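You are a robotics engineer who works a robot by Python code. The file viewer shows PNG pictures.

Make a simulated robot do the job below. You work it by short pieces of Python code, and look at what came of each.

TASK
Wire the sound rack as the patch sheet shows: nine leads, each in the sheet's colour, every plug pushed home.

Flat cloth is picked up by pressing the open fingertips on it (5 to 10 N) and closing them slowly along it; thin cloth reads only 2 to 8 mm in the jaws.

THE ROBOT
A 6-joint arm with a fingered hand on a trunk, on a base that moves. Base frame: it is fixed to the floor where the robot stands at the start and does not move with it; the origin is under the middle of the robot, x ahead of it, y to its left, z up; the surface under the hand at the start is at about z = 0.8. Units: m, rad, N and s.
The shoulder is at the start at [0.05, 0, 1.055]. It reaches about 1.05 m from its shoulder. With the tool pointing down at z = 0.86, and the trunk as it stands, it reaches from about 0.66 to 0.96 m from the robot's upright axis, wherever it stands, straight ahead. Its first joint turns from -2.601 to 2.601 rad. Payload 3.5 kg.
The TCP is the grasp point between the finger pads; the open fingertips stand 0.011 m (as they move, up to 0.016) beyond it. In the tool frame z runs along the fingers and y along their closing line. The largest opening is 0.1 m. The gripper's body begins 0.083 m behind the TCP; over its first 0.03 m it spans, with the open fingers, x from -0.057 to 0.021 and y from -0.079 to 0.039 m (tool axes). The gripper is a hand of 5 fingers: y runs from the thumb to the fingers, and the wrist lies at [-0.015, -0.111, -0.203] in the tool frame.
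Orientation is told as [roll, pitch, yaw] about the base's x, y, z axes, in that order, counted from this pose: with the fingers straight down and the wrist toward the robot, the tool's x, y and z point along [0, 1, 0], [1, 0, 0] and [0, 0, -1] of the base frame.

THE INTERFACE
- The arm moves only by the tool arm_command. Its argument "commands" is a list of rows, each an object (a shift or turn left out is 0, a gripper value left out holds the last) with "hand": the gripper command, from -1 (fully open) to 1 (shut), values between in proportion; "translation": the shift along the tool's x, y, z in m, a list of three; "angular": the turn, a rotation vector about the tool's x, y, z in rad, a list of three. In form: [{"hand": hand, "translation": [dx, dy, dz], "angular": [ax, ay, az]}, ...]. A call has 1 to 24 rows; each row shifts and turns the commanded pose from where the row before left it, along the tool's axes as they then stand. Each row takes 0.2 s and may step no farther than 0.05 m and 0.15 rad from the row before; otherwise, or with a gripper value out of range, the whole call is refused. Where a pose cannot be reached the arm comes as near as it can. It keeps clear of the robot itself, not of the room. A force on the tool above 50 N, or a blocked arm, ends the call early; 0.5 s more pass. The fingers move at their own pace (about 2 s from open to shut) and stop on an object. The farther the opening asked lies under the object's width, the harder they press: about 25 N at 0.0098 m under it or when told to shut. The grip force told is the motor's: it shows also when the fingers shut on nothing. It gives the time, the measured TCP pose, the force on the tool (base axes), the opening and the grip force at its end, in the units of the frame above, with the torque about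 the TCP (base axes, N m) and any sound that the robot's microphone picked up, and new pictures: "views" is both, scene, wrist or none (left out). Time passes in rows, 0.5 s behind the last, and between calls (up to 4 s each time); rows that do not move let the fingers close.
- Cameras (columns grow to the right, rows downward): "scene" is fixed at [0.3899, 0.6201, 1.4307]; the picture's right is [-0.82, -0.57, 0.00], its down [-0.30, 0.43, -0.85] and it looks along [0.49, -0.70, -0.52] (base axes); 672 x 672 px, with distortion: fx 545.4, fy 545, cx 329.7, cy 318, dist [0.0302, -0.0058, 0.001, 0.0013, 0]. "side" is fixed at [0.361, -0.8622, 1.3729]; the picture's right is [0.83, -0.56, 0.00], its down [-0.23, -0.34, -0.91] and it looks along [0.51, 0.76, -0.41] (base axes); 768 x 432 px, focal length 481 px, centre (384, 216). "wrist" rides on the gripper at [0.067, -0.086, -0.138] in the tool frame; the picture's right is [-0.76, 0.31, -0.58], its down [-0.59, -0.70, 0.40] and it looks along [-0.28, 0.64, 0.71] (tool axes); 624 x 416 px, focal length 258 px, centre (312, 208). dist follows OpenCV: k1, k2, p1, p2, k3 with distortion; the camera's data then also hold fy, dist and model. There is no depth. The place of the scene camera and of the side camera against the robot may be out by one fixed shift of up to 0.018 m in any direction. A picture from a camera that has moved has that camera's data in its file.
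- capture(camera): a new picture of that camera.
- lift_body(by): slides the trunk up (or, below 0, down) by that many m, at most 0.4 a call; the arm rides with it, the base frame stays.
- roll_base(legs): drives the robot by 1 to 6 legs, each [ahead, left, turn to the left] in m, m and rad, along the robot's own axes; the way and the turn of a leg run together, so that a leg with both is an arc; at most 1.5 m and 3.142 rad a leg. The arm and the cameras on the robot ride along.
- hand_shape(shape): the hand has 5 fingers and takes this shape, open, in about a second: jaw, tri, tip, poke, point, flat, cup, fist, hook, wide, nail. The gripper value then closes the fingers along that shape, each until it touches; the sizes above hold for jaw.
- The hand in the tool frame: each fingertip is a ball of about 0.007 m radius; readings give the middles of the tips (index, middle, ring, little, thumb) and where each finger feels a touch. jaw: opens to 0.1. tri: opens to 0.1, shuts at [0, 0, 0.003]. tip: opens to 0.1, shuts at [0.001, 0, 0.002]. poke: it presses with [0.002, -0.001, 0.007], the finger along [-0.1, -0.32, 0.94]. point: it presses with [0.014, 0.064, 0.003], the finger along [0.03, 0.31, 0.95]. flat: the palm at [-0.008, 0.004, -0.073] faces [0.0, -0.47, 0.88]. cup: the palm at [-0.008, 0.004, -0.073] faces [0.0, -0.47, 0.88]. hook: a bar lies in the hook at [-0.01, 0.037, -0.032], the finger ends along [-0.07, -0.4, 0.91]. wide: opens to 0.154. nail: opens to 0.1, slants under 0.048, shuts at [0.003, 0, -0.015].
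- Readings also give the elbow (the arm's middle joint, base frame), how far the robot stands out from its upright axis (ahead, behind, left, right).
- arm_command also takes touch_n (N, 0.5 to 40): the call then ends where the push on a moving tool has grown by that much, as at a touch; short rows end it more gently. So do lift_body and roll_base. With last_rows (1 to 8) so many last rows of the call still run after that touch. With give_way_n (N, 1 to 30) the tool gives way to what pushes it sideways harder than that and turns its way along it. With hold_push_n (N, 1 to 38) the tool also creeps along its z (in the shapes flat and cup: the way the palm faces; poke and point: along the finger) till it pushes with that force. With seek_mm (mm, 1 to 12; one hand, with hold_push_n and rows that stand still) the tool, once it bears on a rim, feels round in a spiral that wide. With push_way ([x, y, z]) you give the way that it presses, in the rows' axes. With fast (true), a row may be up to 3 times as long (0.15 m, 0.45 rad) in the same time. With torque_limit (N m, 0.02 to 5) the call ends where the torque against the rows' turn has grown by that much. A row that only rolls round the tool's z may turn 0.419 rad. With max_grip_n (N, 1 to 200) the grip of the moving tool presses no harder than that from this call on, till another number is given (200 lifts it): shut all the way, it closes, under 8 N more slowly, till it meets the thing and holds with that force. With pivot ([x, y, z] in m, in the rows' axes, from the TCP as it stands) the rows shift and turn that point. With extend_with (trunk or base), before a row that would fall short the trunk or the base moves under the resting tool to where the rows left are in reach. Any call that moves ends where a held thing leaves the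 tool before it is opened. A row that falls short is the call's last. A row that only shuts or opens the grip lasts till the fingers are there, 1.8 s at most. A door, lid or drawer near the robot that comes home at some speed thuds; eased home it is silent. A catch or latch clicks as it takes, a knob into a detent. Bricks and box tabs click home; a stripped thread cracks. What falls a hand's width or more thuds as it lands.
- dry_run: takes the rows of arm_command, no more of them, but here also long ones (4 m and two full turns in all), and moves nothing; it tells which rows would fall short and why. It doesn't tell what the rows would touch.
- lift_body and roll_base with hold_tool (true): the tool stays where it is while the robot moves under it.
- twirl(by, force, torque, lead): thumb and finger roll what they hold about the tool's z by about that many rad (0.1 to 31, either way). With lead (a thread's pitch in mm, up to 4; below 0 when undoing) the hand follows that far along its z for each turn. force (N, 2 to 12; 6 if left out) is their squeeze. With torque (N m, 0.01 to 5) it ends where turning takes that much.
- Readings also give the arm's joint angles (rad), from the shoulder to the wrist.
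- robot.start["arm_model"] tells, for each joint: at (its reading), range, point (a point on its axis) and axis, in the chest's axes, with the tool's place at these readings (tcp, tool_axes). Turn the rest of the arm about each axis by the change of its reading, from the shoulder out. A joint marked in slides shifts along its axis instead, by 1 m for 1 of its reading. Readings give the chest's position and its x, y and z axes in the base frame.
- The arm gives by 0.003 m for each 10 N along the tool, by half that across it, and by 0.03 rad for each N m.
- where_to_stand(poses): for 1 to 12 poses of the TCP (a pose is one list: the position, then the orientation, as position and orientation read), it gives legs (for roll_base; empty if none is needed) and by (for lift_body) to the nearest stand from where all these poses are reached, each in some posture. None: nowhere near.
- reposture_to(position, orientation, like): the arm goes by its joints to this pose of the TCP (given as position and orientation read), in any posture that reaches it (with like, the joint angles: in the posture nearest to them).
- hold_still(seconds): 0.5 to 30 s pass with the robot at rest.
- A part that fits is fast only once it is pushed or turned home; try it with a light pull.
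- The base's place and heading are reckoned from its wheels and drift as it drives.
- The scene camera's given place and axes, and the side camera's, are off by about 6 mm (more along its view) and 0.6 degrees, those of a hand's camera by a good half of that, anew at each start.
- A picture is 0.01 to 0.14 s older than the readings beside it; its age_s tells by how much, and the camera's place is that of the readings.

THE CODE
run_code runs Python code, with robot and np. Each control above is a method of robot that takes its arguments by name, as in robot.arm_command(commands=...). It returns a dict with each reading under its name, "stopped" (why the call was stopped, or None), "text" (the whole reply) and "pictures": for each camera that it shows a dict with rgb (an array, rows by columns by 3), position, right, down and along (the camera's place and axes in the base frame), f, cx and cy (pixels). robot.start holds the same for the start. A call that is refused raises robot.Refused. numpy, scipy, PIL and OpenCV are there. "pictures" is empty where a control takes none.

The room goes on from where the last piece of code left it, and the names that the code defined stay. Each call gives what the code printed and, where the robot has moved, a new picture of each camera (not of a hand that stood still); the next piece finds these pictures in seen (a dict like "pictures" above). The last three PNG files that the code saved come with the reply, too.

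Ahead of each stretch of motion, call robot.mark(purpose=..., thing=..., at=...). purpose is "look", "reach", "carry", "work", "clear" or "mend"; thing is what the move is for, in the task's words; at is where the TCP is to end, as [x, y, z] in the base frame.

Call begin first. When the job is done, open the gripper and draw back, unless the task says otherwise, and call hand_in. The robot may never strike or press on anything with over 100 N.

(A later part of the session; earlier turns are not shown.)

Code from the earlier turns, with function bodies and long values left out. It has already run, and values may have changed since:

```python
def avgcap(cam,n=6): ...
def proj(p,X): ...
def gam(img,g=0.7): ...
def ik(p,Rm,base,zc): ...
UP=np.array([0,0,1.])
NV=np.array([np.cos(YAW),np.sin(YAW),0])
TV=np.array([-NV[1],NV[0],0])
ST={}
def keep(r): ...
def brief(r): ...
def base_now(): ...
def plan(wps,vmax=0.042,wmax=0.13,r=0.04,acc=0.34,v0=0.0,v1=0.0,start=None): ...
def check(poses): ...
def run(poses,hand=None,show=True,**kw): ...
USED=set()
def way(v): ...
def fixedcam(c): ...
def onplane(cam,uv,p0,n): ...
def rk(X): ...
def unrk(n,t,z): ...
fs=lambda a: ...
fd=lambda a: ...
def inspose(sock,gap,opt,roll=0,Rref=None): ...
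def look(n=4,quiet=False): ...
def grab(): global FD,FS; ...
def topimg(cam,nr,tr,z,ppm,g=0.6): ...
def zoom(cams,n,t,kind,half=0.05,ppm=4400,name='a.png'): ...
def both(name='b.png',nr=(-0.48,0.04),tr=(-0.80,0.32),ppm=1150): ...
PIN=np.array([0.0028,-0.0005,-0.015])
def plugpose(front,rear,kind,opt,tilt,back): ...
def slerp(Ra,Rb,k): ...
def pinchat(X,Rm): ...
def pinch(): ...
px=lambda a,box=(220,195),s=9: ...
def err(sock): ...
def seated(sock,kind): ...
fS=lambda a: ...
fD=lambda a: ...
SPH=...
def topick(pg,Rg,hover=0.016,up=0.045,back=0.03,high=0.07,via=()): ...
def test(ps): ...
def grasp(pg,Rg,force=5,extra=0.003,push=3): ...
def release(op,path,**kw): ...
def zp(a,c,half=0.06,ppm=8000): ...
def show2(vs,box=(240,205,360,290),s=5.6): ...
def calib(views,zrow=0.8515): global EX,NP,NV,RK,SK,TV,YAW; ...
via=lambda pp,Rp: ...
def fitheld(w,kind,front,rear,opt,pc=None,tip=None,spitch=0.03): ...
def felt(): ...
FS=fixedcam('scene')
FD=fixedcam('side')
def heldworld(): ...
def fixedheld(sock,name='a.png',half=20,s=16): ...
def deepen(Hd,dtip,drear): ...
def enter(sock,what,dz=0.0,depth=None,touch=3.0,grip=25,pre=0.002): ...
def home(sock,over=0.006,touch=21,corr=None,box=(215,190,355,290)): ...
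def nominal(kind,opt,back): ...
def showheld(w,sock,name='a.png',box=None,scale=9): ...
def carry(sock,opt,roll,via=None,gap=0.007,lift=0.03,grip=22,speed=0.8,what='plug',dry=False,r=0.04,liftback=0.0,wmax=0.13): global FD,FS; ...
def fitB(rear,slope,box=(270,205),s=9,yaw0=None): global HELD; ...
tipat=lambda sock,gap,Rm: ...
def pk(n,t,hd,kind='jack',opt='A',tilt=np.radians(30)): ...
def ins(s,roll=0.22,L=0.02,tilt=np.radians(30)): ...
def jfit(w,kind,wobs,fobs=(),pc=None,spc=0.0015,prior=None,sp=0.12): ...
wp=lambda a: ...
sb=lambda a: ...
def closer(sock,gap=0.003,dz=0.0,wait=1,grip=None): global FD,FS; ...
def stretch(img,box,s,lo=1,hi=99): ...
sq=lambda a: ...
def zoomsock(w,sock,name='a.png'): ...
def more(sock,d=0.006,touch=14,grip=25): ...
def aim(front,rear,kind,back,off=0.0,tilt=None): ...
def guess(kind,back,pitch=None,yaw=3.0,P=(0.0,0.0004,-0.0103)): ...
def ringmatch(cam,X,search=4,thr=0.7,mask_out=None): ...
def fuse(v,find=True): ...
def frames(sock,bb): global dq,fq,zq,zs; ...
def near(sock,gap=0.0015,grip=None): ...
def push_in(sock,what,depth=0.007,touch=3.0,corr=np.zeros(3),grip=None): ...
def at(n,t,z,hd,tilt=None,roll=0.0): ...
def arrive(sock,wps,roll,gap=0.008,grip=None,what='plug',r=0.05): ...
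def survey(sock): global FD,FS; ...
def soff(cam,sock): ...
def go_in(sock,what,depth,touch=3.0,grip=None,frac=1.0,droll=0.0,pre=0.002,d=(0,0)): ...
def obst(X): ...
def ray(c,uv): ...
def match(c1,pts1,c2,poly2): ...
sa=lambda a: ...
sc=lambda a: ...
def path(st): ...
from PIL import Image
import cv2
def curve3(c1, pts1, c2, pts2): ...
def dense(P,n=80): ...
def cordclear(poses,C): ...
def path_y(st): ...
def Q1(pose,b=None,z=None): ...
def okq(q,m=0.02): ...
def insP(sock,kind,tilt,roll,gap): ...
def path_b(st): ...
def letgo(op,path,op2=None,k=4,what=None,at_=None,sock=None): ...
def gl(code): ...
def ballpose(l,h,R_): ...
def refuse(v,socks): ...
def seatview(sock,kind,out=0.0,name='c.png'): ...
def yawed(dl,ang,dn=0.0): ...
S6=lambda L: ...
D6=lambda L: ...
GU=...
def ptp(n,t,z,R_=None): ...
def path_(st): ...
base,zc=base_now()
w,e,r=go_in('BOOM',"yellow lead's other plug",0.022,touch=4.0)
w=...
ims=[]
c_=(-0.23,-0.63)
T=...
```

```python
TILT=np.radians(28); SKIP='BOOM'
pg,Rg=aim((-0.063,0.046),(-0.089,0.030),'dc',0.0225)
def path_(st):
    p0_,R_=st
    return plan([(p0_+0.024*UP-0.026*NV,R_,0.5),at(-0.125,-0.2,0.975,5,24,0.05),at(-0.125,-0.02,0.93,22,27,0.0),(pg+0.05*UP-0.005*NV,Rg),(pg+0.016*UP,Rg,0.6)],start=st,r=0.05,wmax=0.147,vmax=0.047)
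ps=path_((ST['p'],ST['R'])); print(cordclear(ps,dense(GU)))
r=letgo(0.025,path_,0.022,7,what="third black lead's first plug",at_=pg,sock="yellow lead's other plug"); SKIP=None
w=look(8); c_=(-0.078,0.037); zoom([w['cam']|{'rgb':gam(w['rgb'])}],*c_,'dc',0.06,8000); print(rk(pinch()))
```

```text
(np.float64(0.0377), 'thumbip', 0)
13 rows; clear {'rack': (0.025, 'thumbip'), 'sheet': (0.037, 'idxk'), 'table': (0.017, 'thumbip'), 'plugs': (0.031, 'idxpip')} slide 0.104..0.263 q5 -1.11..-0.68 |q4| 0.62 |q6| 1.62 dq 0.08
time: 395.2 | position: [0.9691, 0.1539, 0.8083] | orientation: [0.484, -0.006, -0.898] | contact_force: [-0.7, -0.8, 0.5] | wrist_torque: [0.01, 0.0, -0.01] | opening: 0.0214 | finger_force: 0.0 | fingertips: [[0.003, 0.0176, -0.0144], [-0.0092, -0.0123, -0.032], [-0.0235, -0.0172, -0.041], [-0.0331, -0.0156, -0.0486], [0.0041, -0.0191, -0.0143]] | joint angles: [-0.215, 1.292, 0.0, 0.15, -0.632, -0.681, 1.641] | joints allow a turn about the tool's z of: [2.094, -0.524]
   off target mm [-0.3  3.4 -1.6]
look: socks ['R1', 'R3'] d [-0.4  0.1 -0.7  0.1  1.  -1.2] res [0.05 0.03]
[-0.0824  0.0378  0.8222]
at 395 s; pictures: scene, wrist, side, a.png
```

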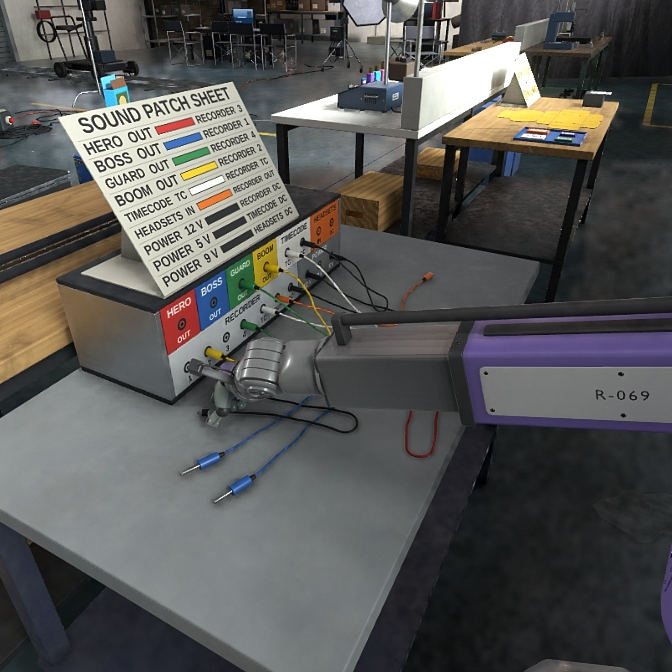

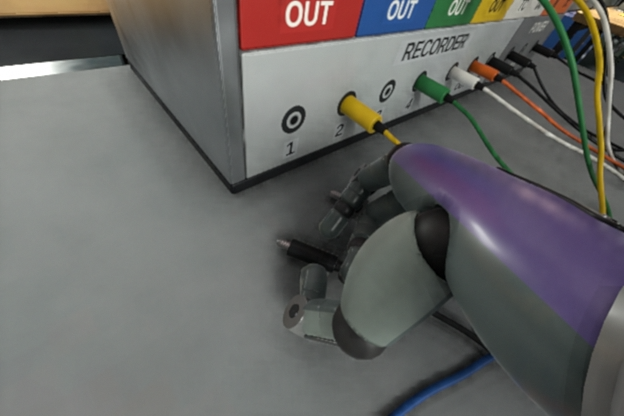

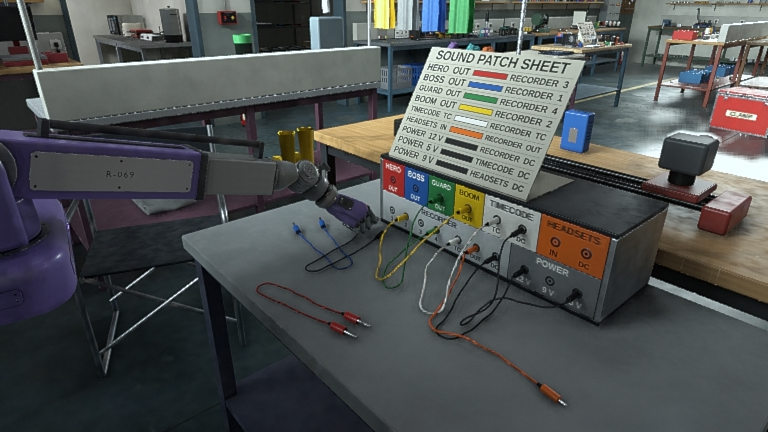

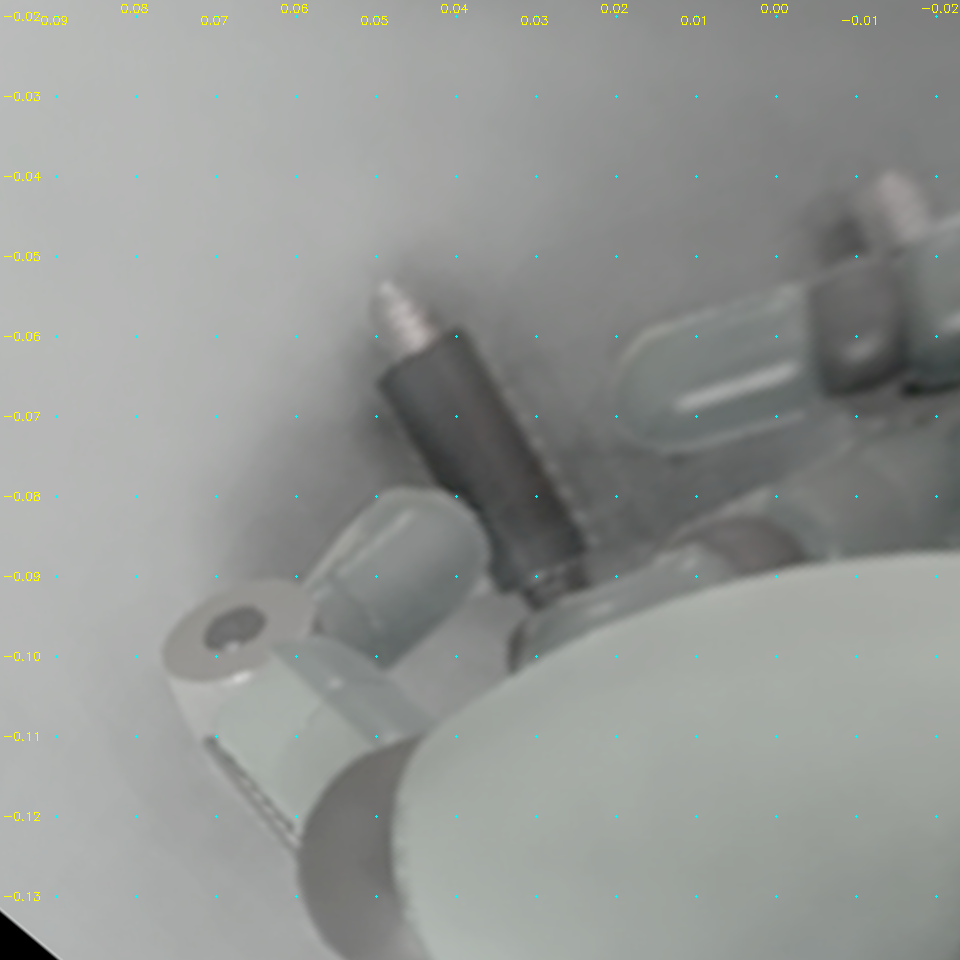

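```python
pg,Rg=aim(zp((421,355),c_),zp((546,568),c_),'dc',0.0222,off=1.0)
HELD=guess('dc',0.0222,yaw=2,P=(0.0005,0.0002,-0.0125))
w0,w1=grasp(pg,Rg); show2((w0,w1)); print(felt())
```

```text
down: [0.9699, 0.1462, 0.7951] [0.1, 0.8, 1.2] [[-0.0017, 0.0163, -0.0073], None, None, None, None] stopped in row 5: the force on
pinch [-0.0815  0.0317  0.8094]
time: 398.9 | position: [0.9711, 0.1464, 0.7934] | orientation: [0.493, 0.003, -0.9] | contact_force: [-1.6, 0.6, 3.3] | mean force: [-0.45, 0.88, 2.69] | wrist_torque: [0.0, 0.0, -0.01] | opening: 0.0048 | finger_force: 5.7 | fingertips: [[0.0039, 0.0098, -0.015], [-0.0091, -0.0161, -0.0435], [-0.023, -0.0188, -0.0507], [-0.0321, -0.0185, -0.0583], [0.0027, -0.0116, -0.0155]] | touch: [[0.0045, 0.0052, -0.0144], -, -, -, [0.0035, -0.0069, -0.0145]] | joint angles: [-0.202, 1.269, 0.0, 0.154, -0.627, -0.653, 1.642] | joints allow a turn about the tool's z of: [2.094, -0.524]
pinch [-0.0816  0.0314  0.8081]
[ 0.004  -0.0009 -0.0145]
at 399 s; pictures: scene, wrist, side, a.png
```

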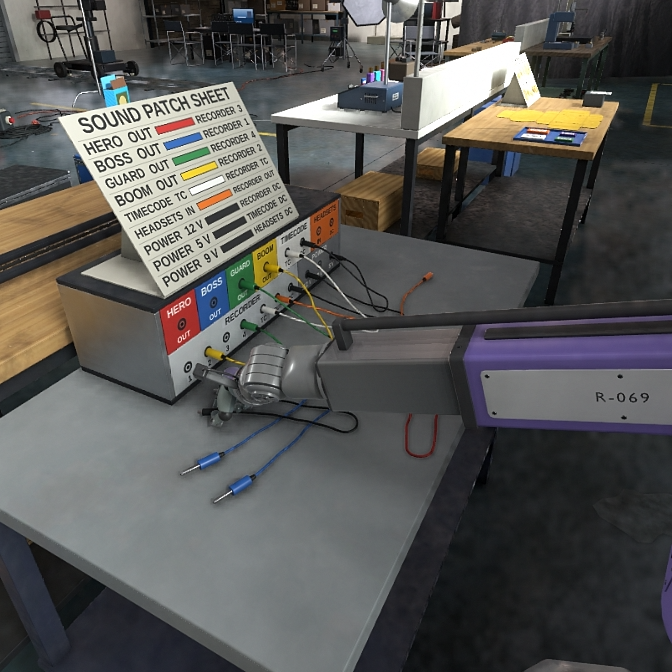

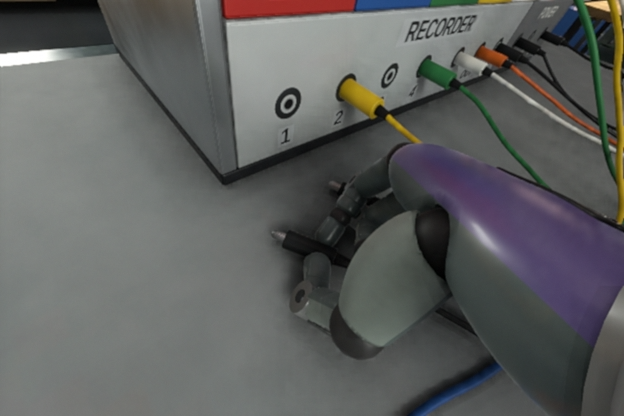

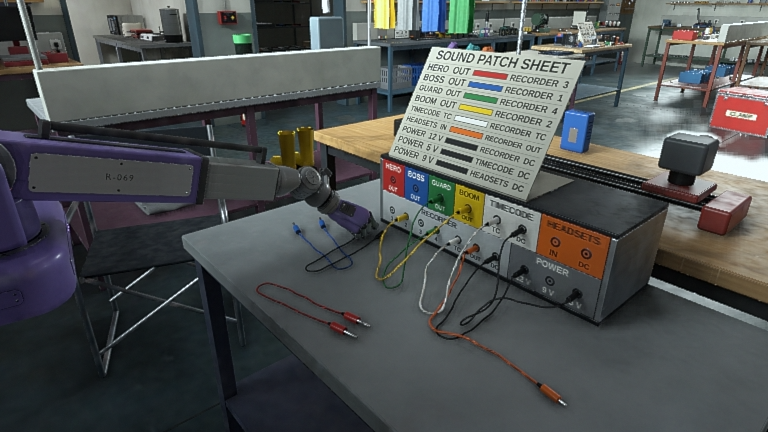

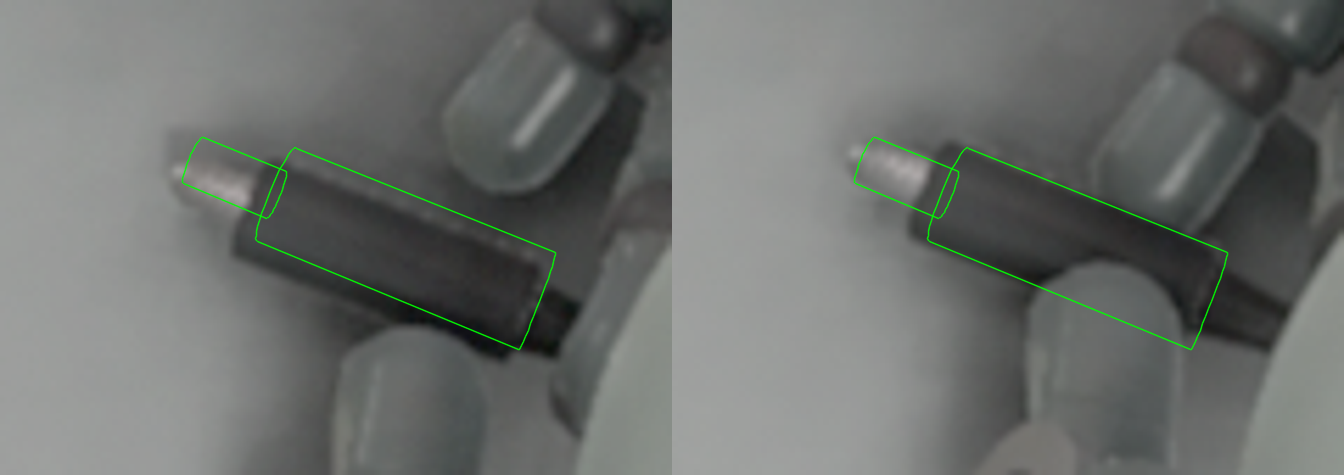

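```python
HELD=guess('dc',0.0236,yaw=2,P=(0.0005,0.0002,-0.0128)); P_=rk(pinch())
ps=plan([at(P_[0]-0.002,P_[1],0.83,30,28)+(0.25,),at(-0.12,-0.04,0.89,-8,28),at(-0.205,-0.16,0.90,-48,28),at(-0.285,-0.235,0.875,-66,28)],r=0.06,vmax=0.04); Q=check(ps)
assert Q[:,3].min()>0.004 and abs(Q[:,5]).max()<2.0 and abs(Q[:,6]).max()<3.0
robot.mark(purpose="carry",thing="third black lead's first plug",at=[float(x) for x in inspose('P9',0.008,'A',0.24)[0]])
r=run(ps,1.0,max_grip_n=12)
w=look(4,True); print(felt()); show2((w1,w)); grab(); both()
```

```text
19 rows; clear {'rack': (0.059, 'idxpip'), 'sheet': (0.105, 'cam'), 'table': (0.009, 'thumbip'), 'plugs': (0.029, 'idxpip')} slide 0.143..0.167 q5 -1.70..-0.67 |q4| 0.80 |q6| 2.71 dq 0.12
time: 403.3 | position: [0.7982, -0.1515, 0.8593] | orientation: [0.486, -0.004, -2.604] | contact_force: [0.6, -0.6, -0.5] | wrist_torque: [-0.02, 0.0, -0.02] | opening: 0.0024 | finger_force: 11.8 | fingertips: [[0.0046, 0.0082, -0.0154], [-0.0081, -0.0153, -0.049], [-0.0237, -0.0185, -0.0551], [-0.0323, -0.0168, -0.0622], [0.0042, -0.0112, -0.0147]] | touch: [[0.0028, 0.0053, -0.0135], -, -, -, [0.0027, -0.0061, -0.0118]] | joint angles: [0.073, 1.374, 0.0, 0.152, -0.721, -1.702, 2.709] | joints allow a turn about the tool's z of: [0.349, -1.745]
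   off target mm [-0.1 -3.8 -1.1] rad [ 0.     0.005 -0.001]
[ 0.0027 -0.0004 -0.0126]
at 403 s; pictures: scene, wrist, side, a.png, b.png
```

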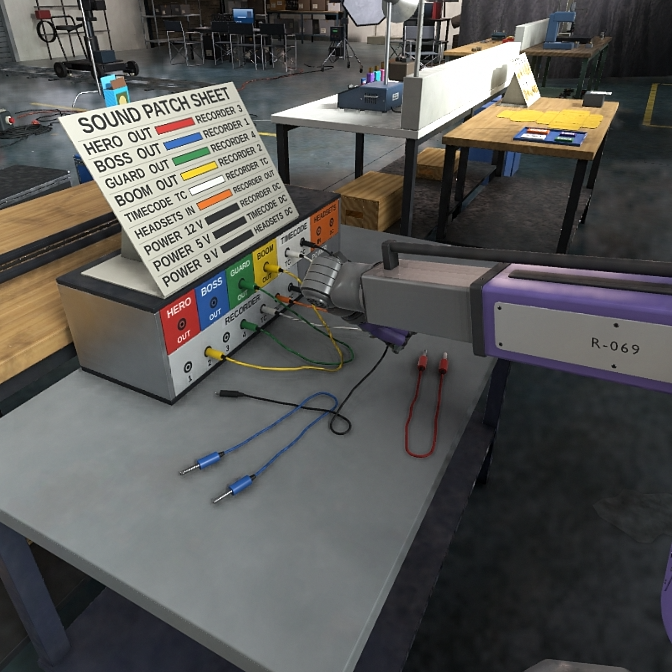

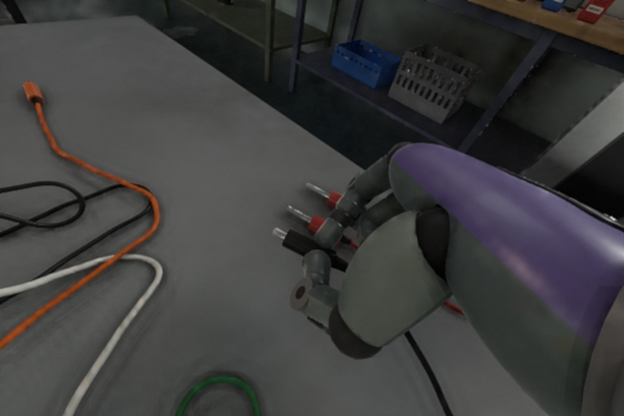

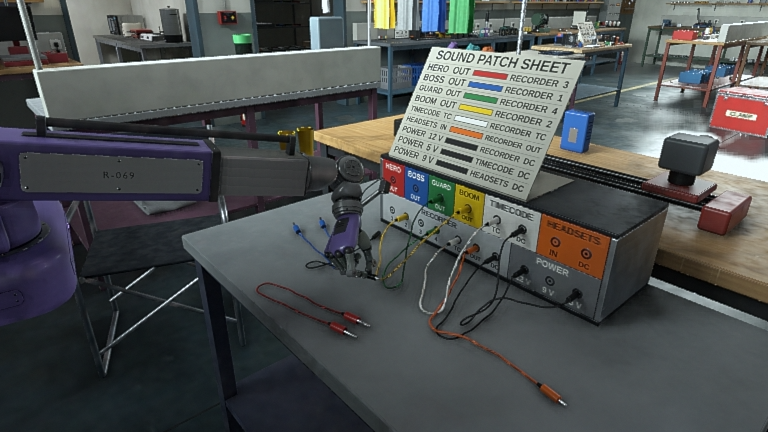

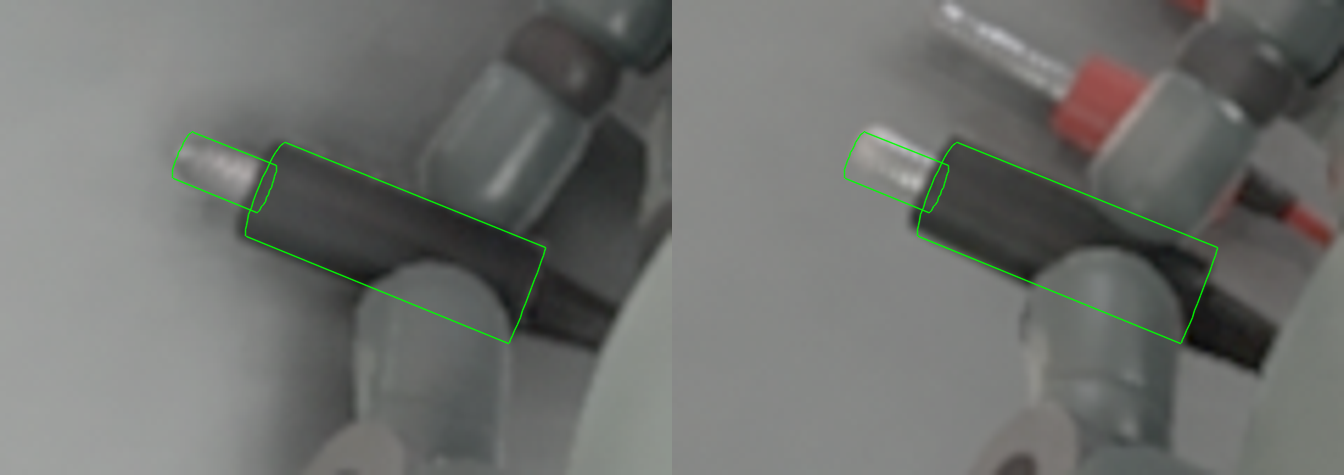

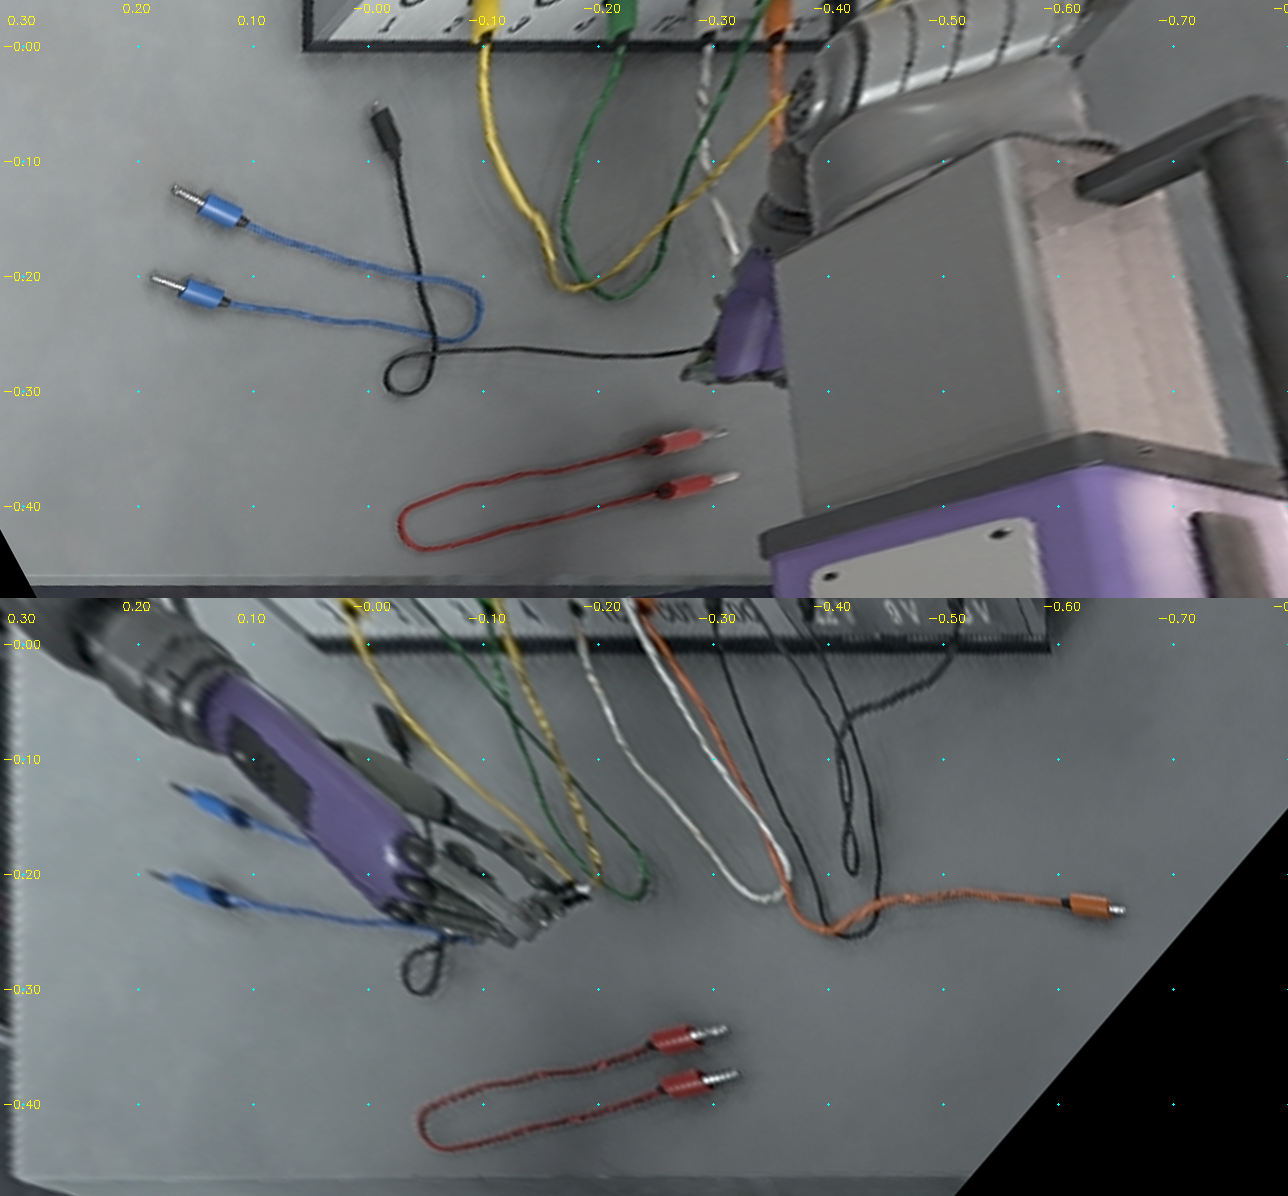

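```python
import inspect
both('a.png',(-0.5,0.05),(-0.75,0.3),900)
```

```text
at 403 s; pictures: a.png
```

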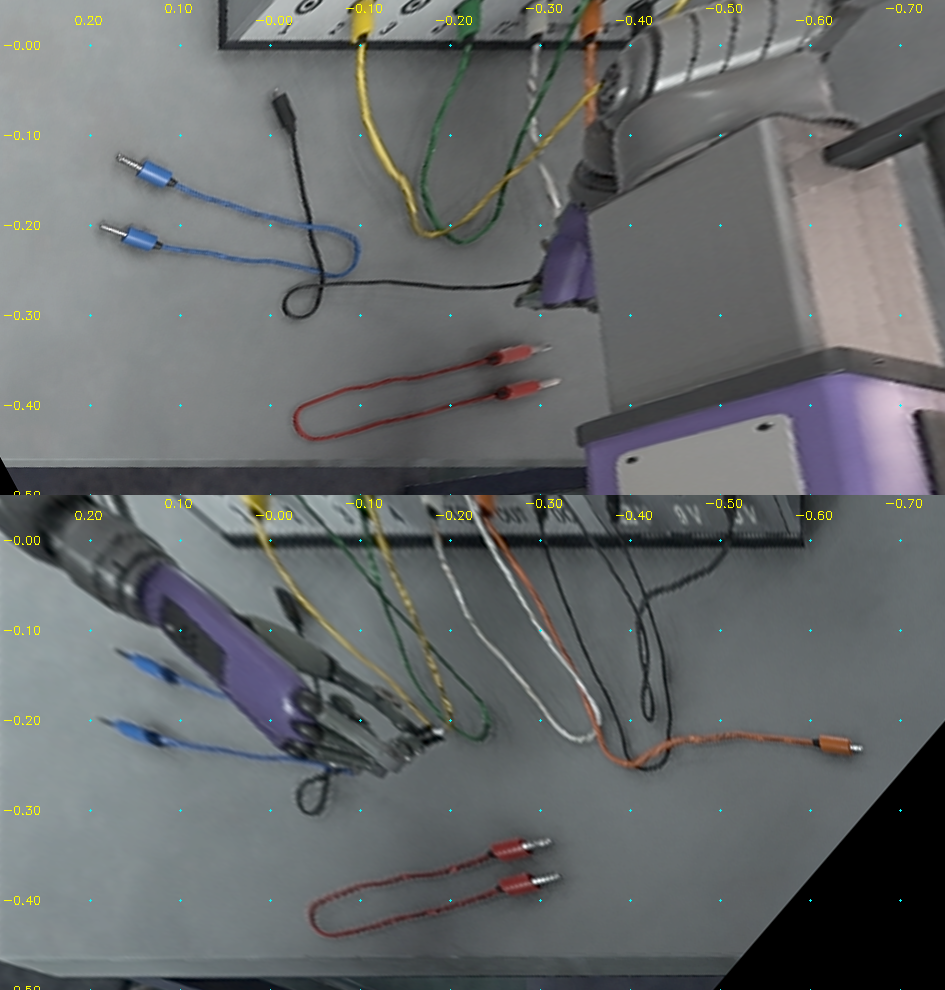

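```python
print(SPH); print(PIN)
w=look(4,True)
Image.fromarray(gam(w['rgb'])).resize((1248,832),Image.BICUBIC).save('b.png')
grab(); Image.fromarray(FS['rgb']).resize((1344,1344),Image.BICUBIC).save('c.png')
```

```text
[((0.07, -0.093, -0.146), 0.018, 'cam'), (array([-0.015, -0.111, -0.203]), 0.06, 'wrist'), ((-0.015, -0.066, -0.143), 0.042, 'flange'), ((0.005, -0.04, -0.09), 0.02, 'thumbbase'), ((-0.04, -0.03, -0.105), 0.02, 'palm'), ((-0.025, -0.017, -0.042), 0.007, 'ringt'), ((-0.0335, -0.016, -0.048), 0.007, 'litt'), ((0.001, -0.043, -0.022), 0.01, 'thumbip'), ((0.003, 0.031, -0.024), 0.007, 'idxdip'), ((0.005, 0.045, -0.042), 0.009, 'idxpip'), ((-0.045, 0.017, -0.049), 0.009, 'litp'), ((-0.028, 0.025, -0.039), 0.009, 'ringp'), ((-0.011, 0.032, -0.035), 0.009, 'midp'), ((-0.003, -0.05, -0.055), 0.013, 'thumbk'), ((0.013, 0.029, -0.078), 0.011, 'idxk'), ((-0.048, 0.02, -0.082), 0.01, 'litk')]
[ 0.0028 -0.0005 -0.015 ]
at 403 s; pictures: b.png, c.png
```

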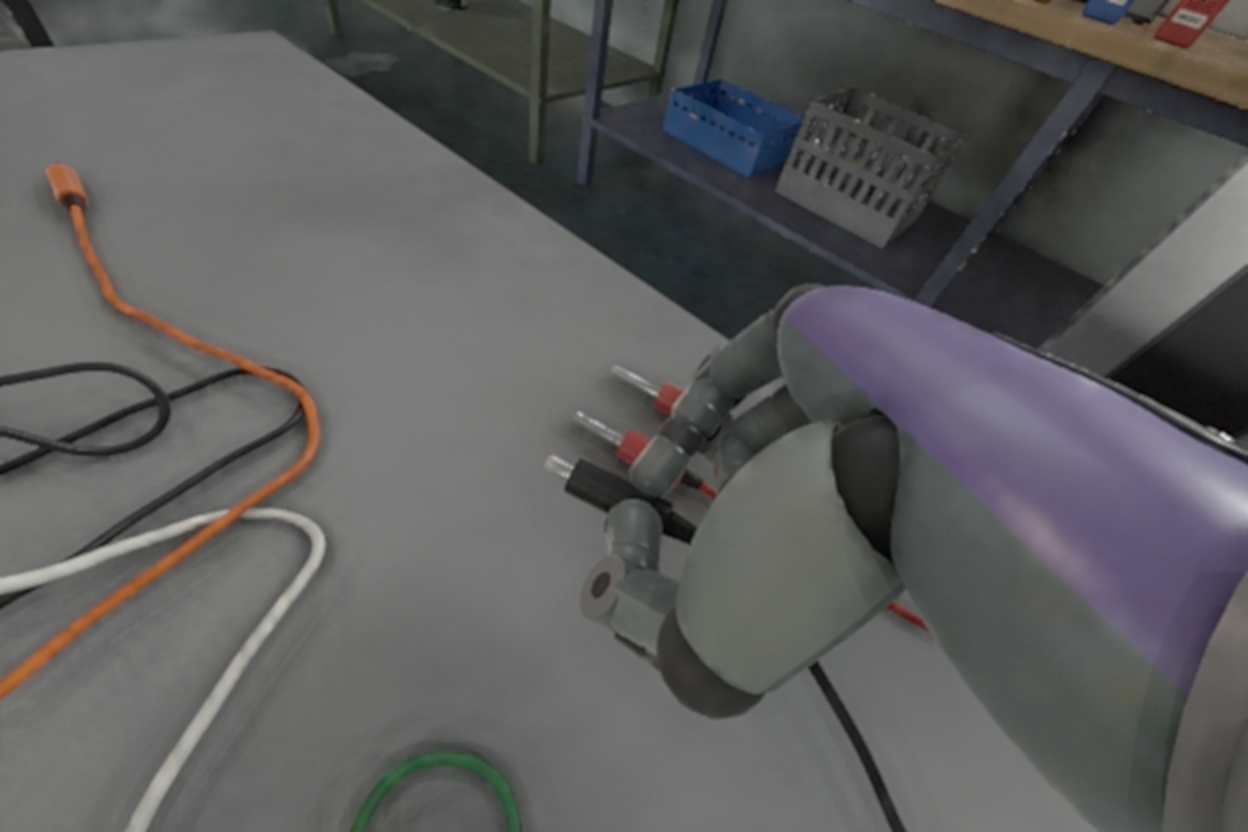

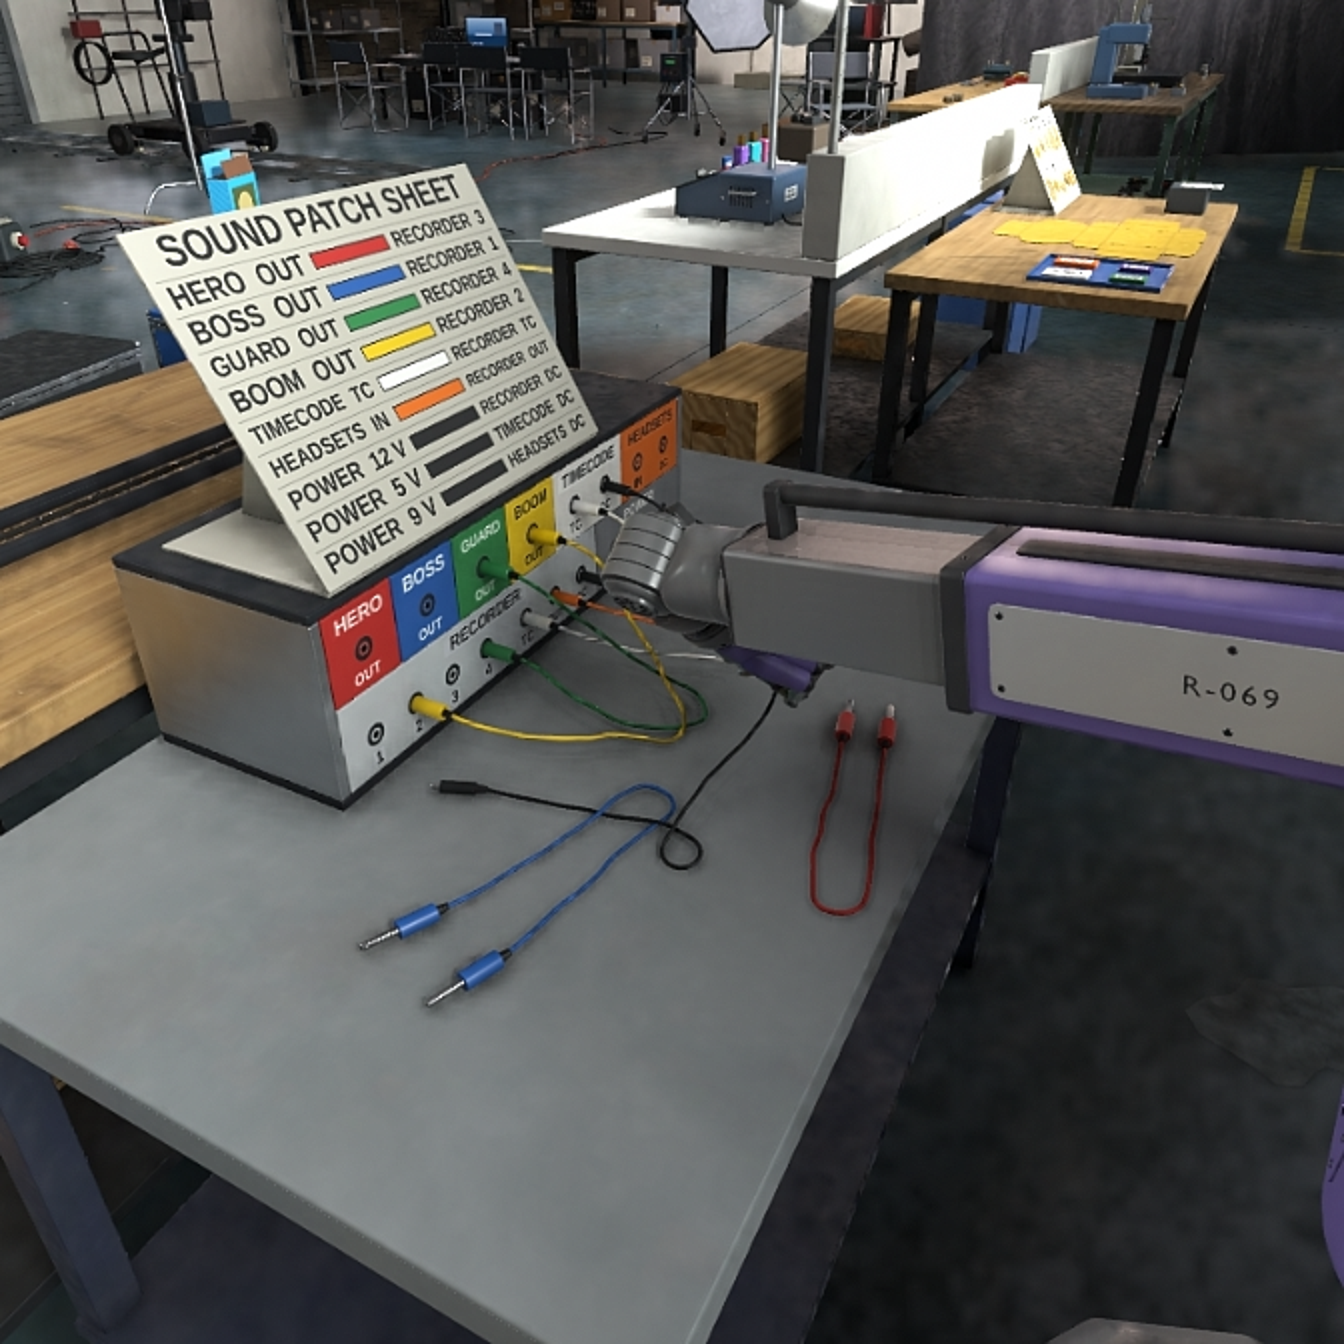

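```python
def leg_to(n,t):
    base,zc=base_now(); d_=unrk(n,t,0)[:2]-np.array(base[:2]); c_,s_=np.cos(base[2]),np.sin(base[2])
    return [float(c_*d_[0]+s_*d_[1]),float(-s_*d_[0]+c_*d_[1]),0.0]
lg=leg_to(-0.86,-0.19); print(lg)
base,zc=base_now()
bM=[*unrk(-0.86,-0.19,0)[:2],base[2]]
for sock,tl,rl in [('P9',28,0.24),('P9',28,0.28),('HS_DC',23,0.14),('HS_IN',23,0.14)]:
    for g in (0.03,-0.012): print(sock,g,Q1(insP(sock,'dc',tl,rl,g),bM))
robot.mark(purpose="carry",thing="third black lead's first plug",at=[float(x) for x in inspose('P9',0.008,'A',0.26)[0]])
r=keep(robot.roll_base(legs=[lg])); brief(r)
base,zc=base_now(); print(base,zc,rk(np.r_[base[:2],0]),rk(pinch()))
grab(); both('a.png',(-0.5,0.05),(-0.75,0.3),900)
w=look(4); Image.fromarray(gam(w['rgb'])).resize((1248,832),Image.BICUBIC).save('b.png')
```

```text
[0.05092116358797884, -0.21816864863938817, 0.0]
P9 0.03 [ 0.19  1.39  0.    0.22 -0.34 -0.88  1.57]
P9 -0.012 [ 0.17  1.4   0.    0.26 -0.34 -0.9   1.59]
P9 0.03 [ 0.2   1.4   0.    0.22 -0.28 -0.89  1.54]
P9 -0.012 [ 0.18  1.41  0.    0.26 -0.29 -0.91  1.56]
HS_DC 0.03 [ 0.24  1.52  0.    0.24 -0.39 -1.02  1.43]
HS_DC -0.012 [ 0.22  1.53  0.    0.28 -0.4  -1.03  1.45]
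HS_IN 0.03 [ 0.16  1.52  0.    0.22 -0.43 -1.05  1.52]
HS_IN -0.012 [ 0.14  1.52  0.    0.26 -0.44 -1.06  1.54]
time: 405.1 | position: [0.8486, -0.3645, 0.8581] | orientation: [0.487, -0.003, -2.601] | contact_force: [-0.5, -0.4, 0.2] | wrist_torque: [-0.03, 0.03, 0.03] | opening: 0.0024 | finger_force: 11.6 | fingertips: [[0.0046, 0.0082, -0.0154], [-0.0081, -0.0153, -0.049], [-0.0237, -0.0185, -0.0551], [-0.0323, -0.0168, -0.0622], [0.0042, -0.0112, -0.0147]] | touch: [[0.0024, 0.0048, -0.013], -, -, -, [0.0018, -0.0059, -0.0115]] | joint angles: [0.072, 1.375, 0.0, 0.15, -0.721, -1.698, 2.709]
[0.2229, -0.1619, np.float64(-0.011700636129684966)] 1.1541 [-0.8566 -0.1846  0.    ] [-0.261  -0.4563  0.8727]
look: socks [] d [-0.5  0.2 -0.2  1.2  0.9 -0.3] res []
at 405 s; pictures: scene, wrist, side, a.png, b.png
```

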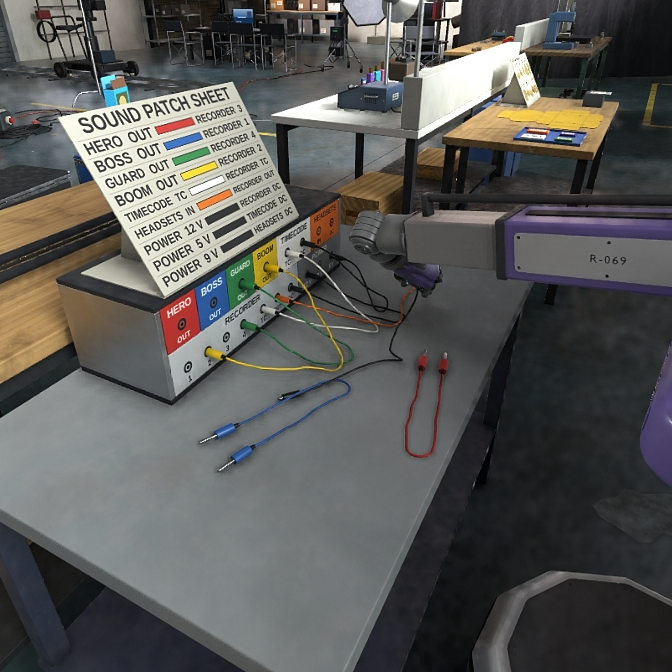

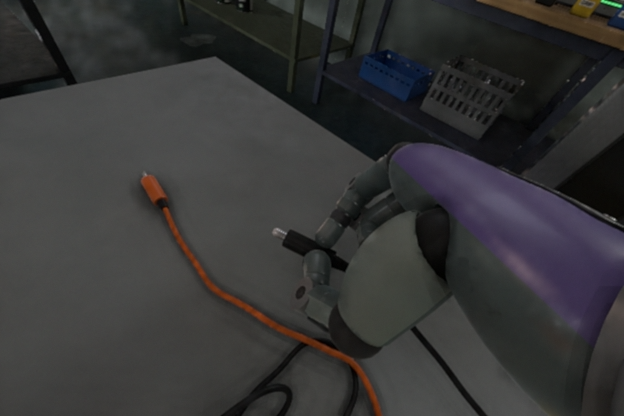

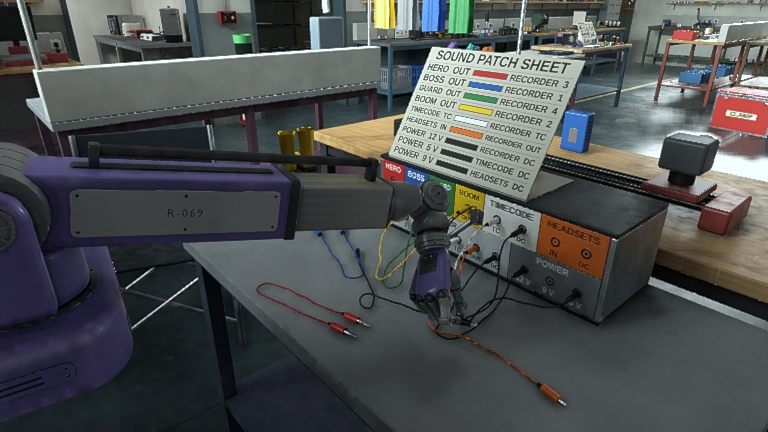

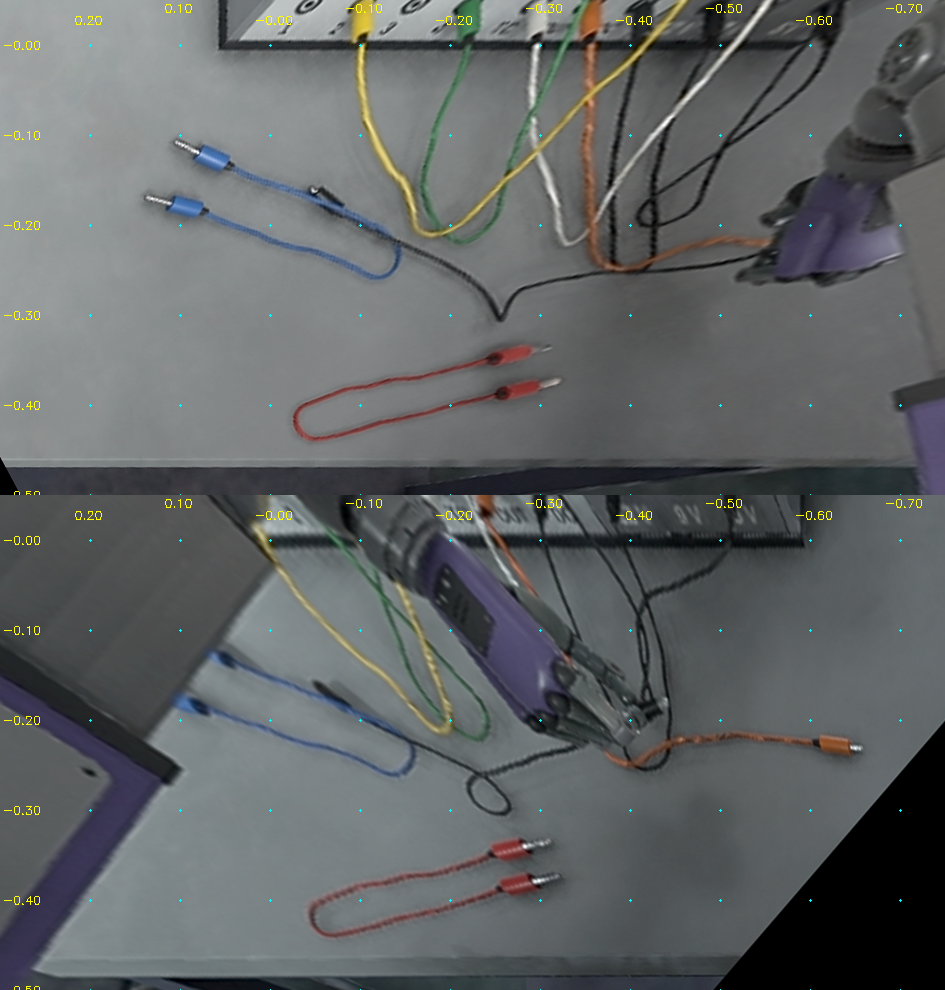

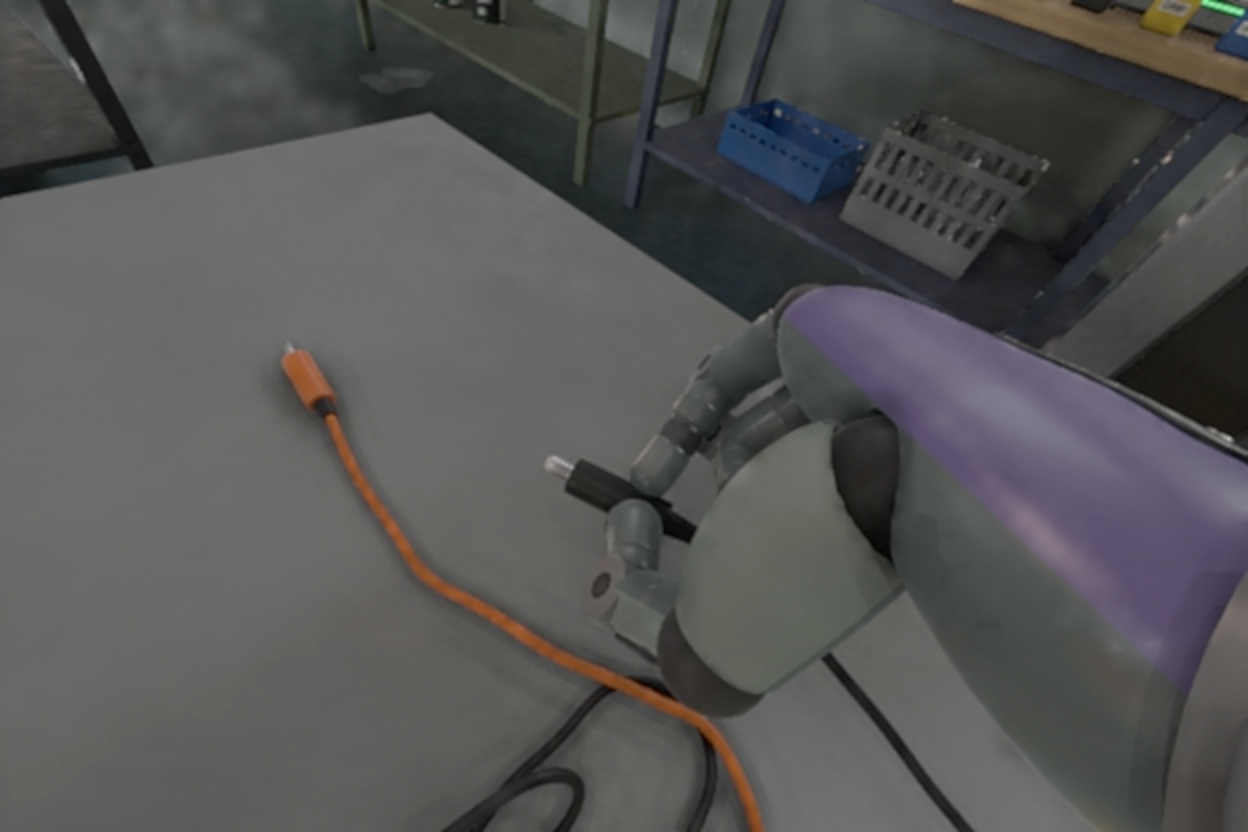

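```python
FS['rgb']=avgcap('scene',16)['rgb']; FD['rgb']=avgcap('side',16)['rgb']
A_=Image.fromarray(gam(FS['rgb'],0.8)).crop((255,335,415,425)).resize((1440,810),Image.BICUBIC); A_.save('a.png')
B_=Image.fromarray(gam(FD['rgb'],0.7)).crop((300,220,440,320)).resize((1260,900),Image.BICUBIC); B_.save('b.png')
```

```text
at 405 s; pictures: a.png, b.png
```

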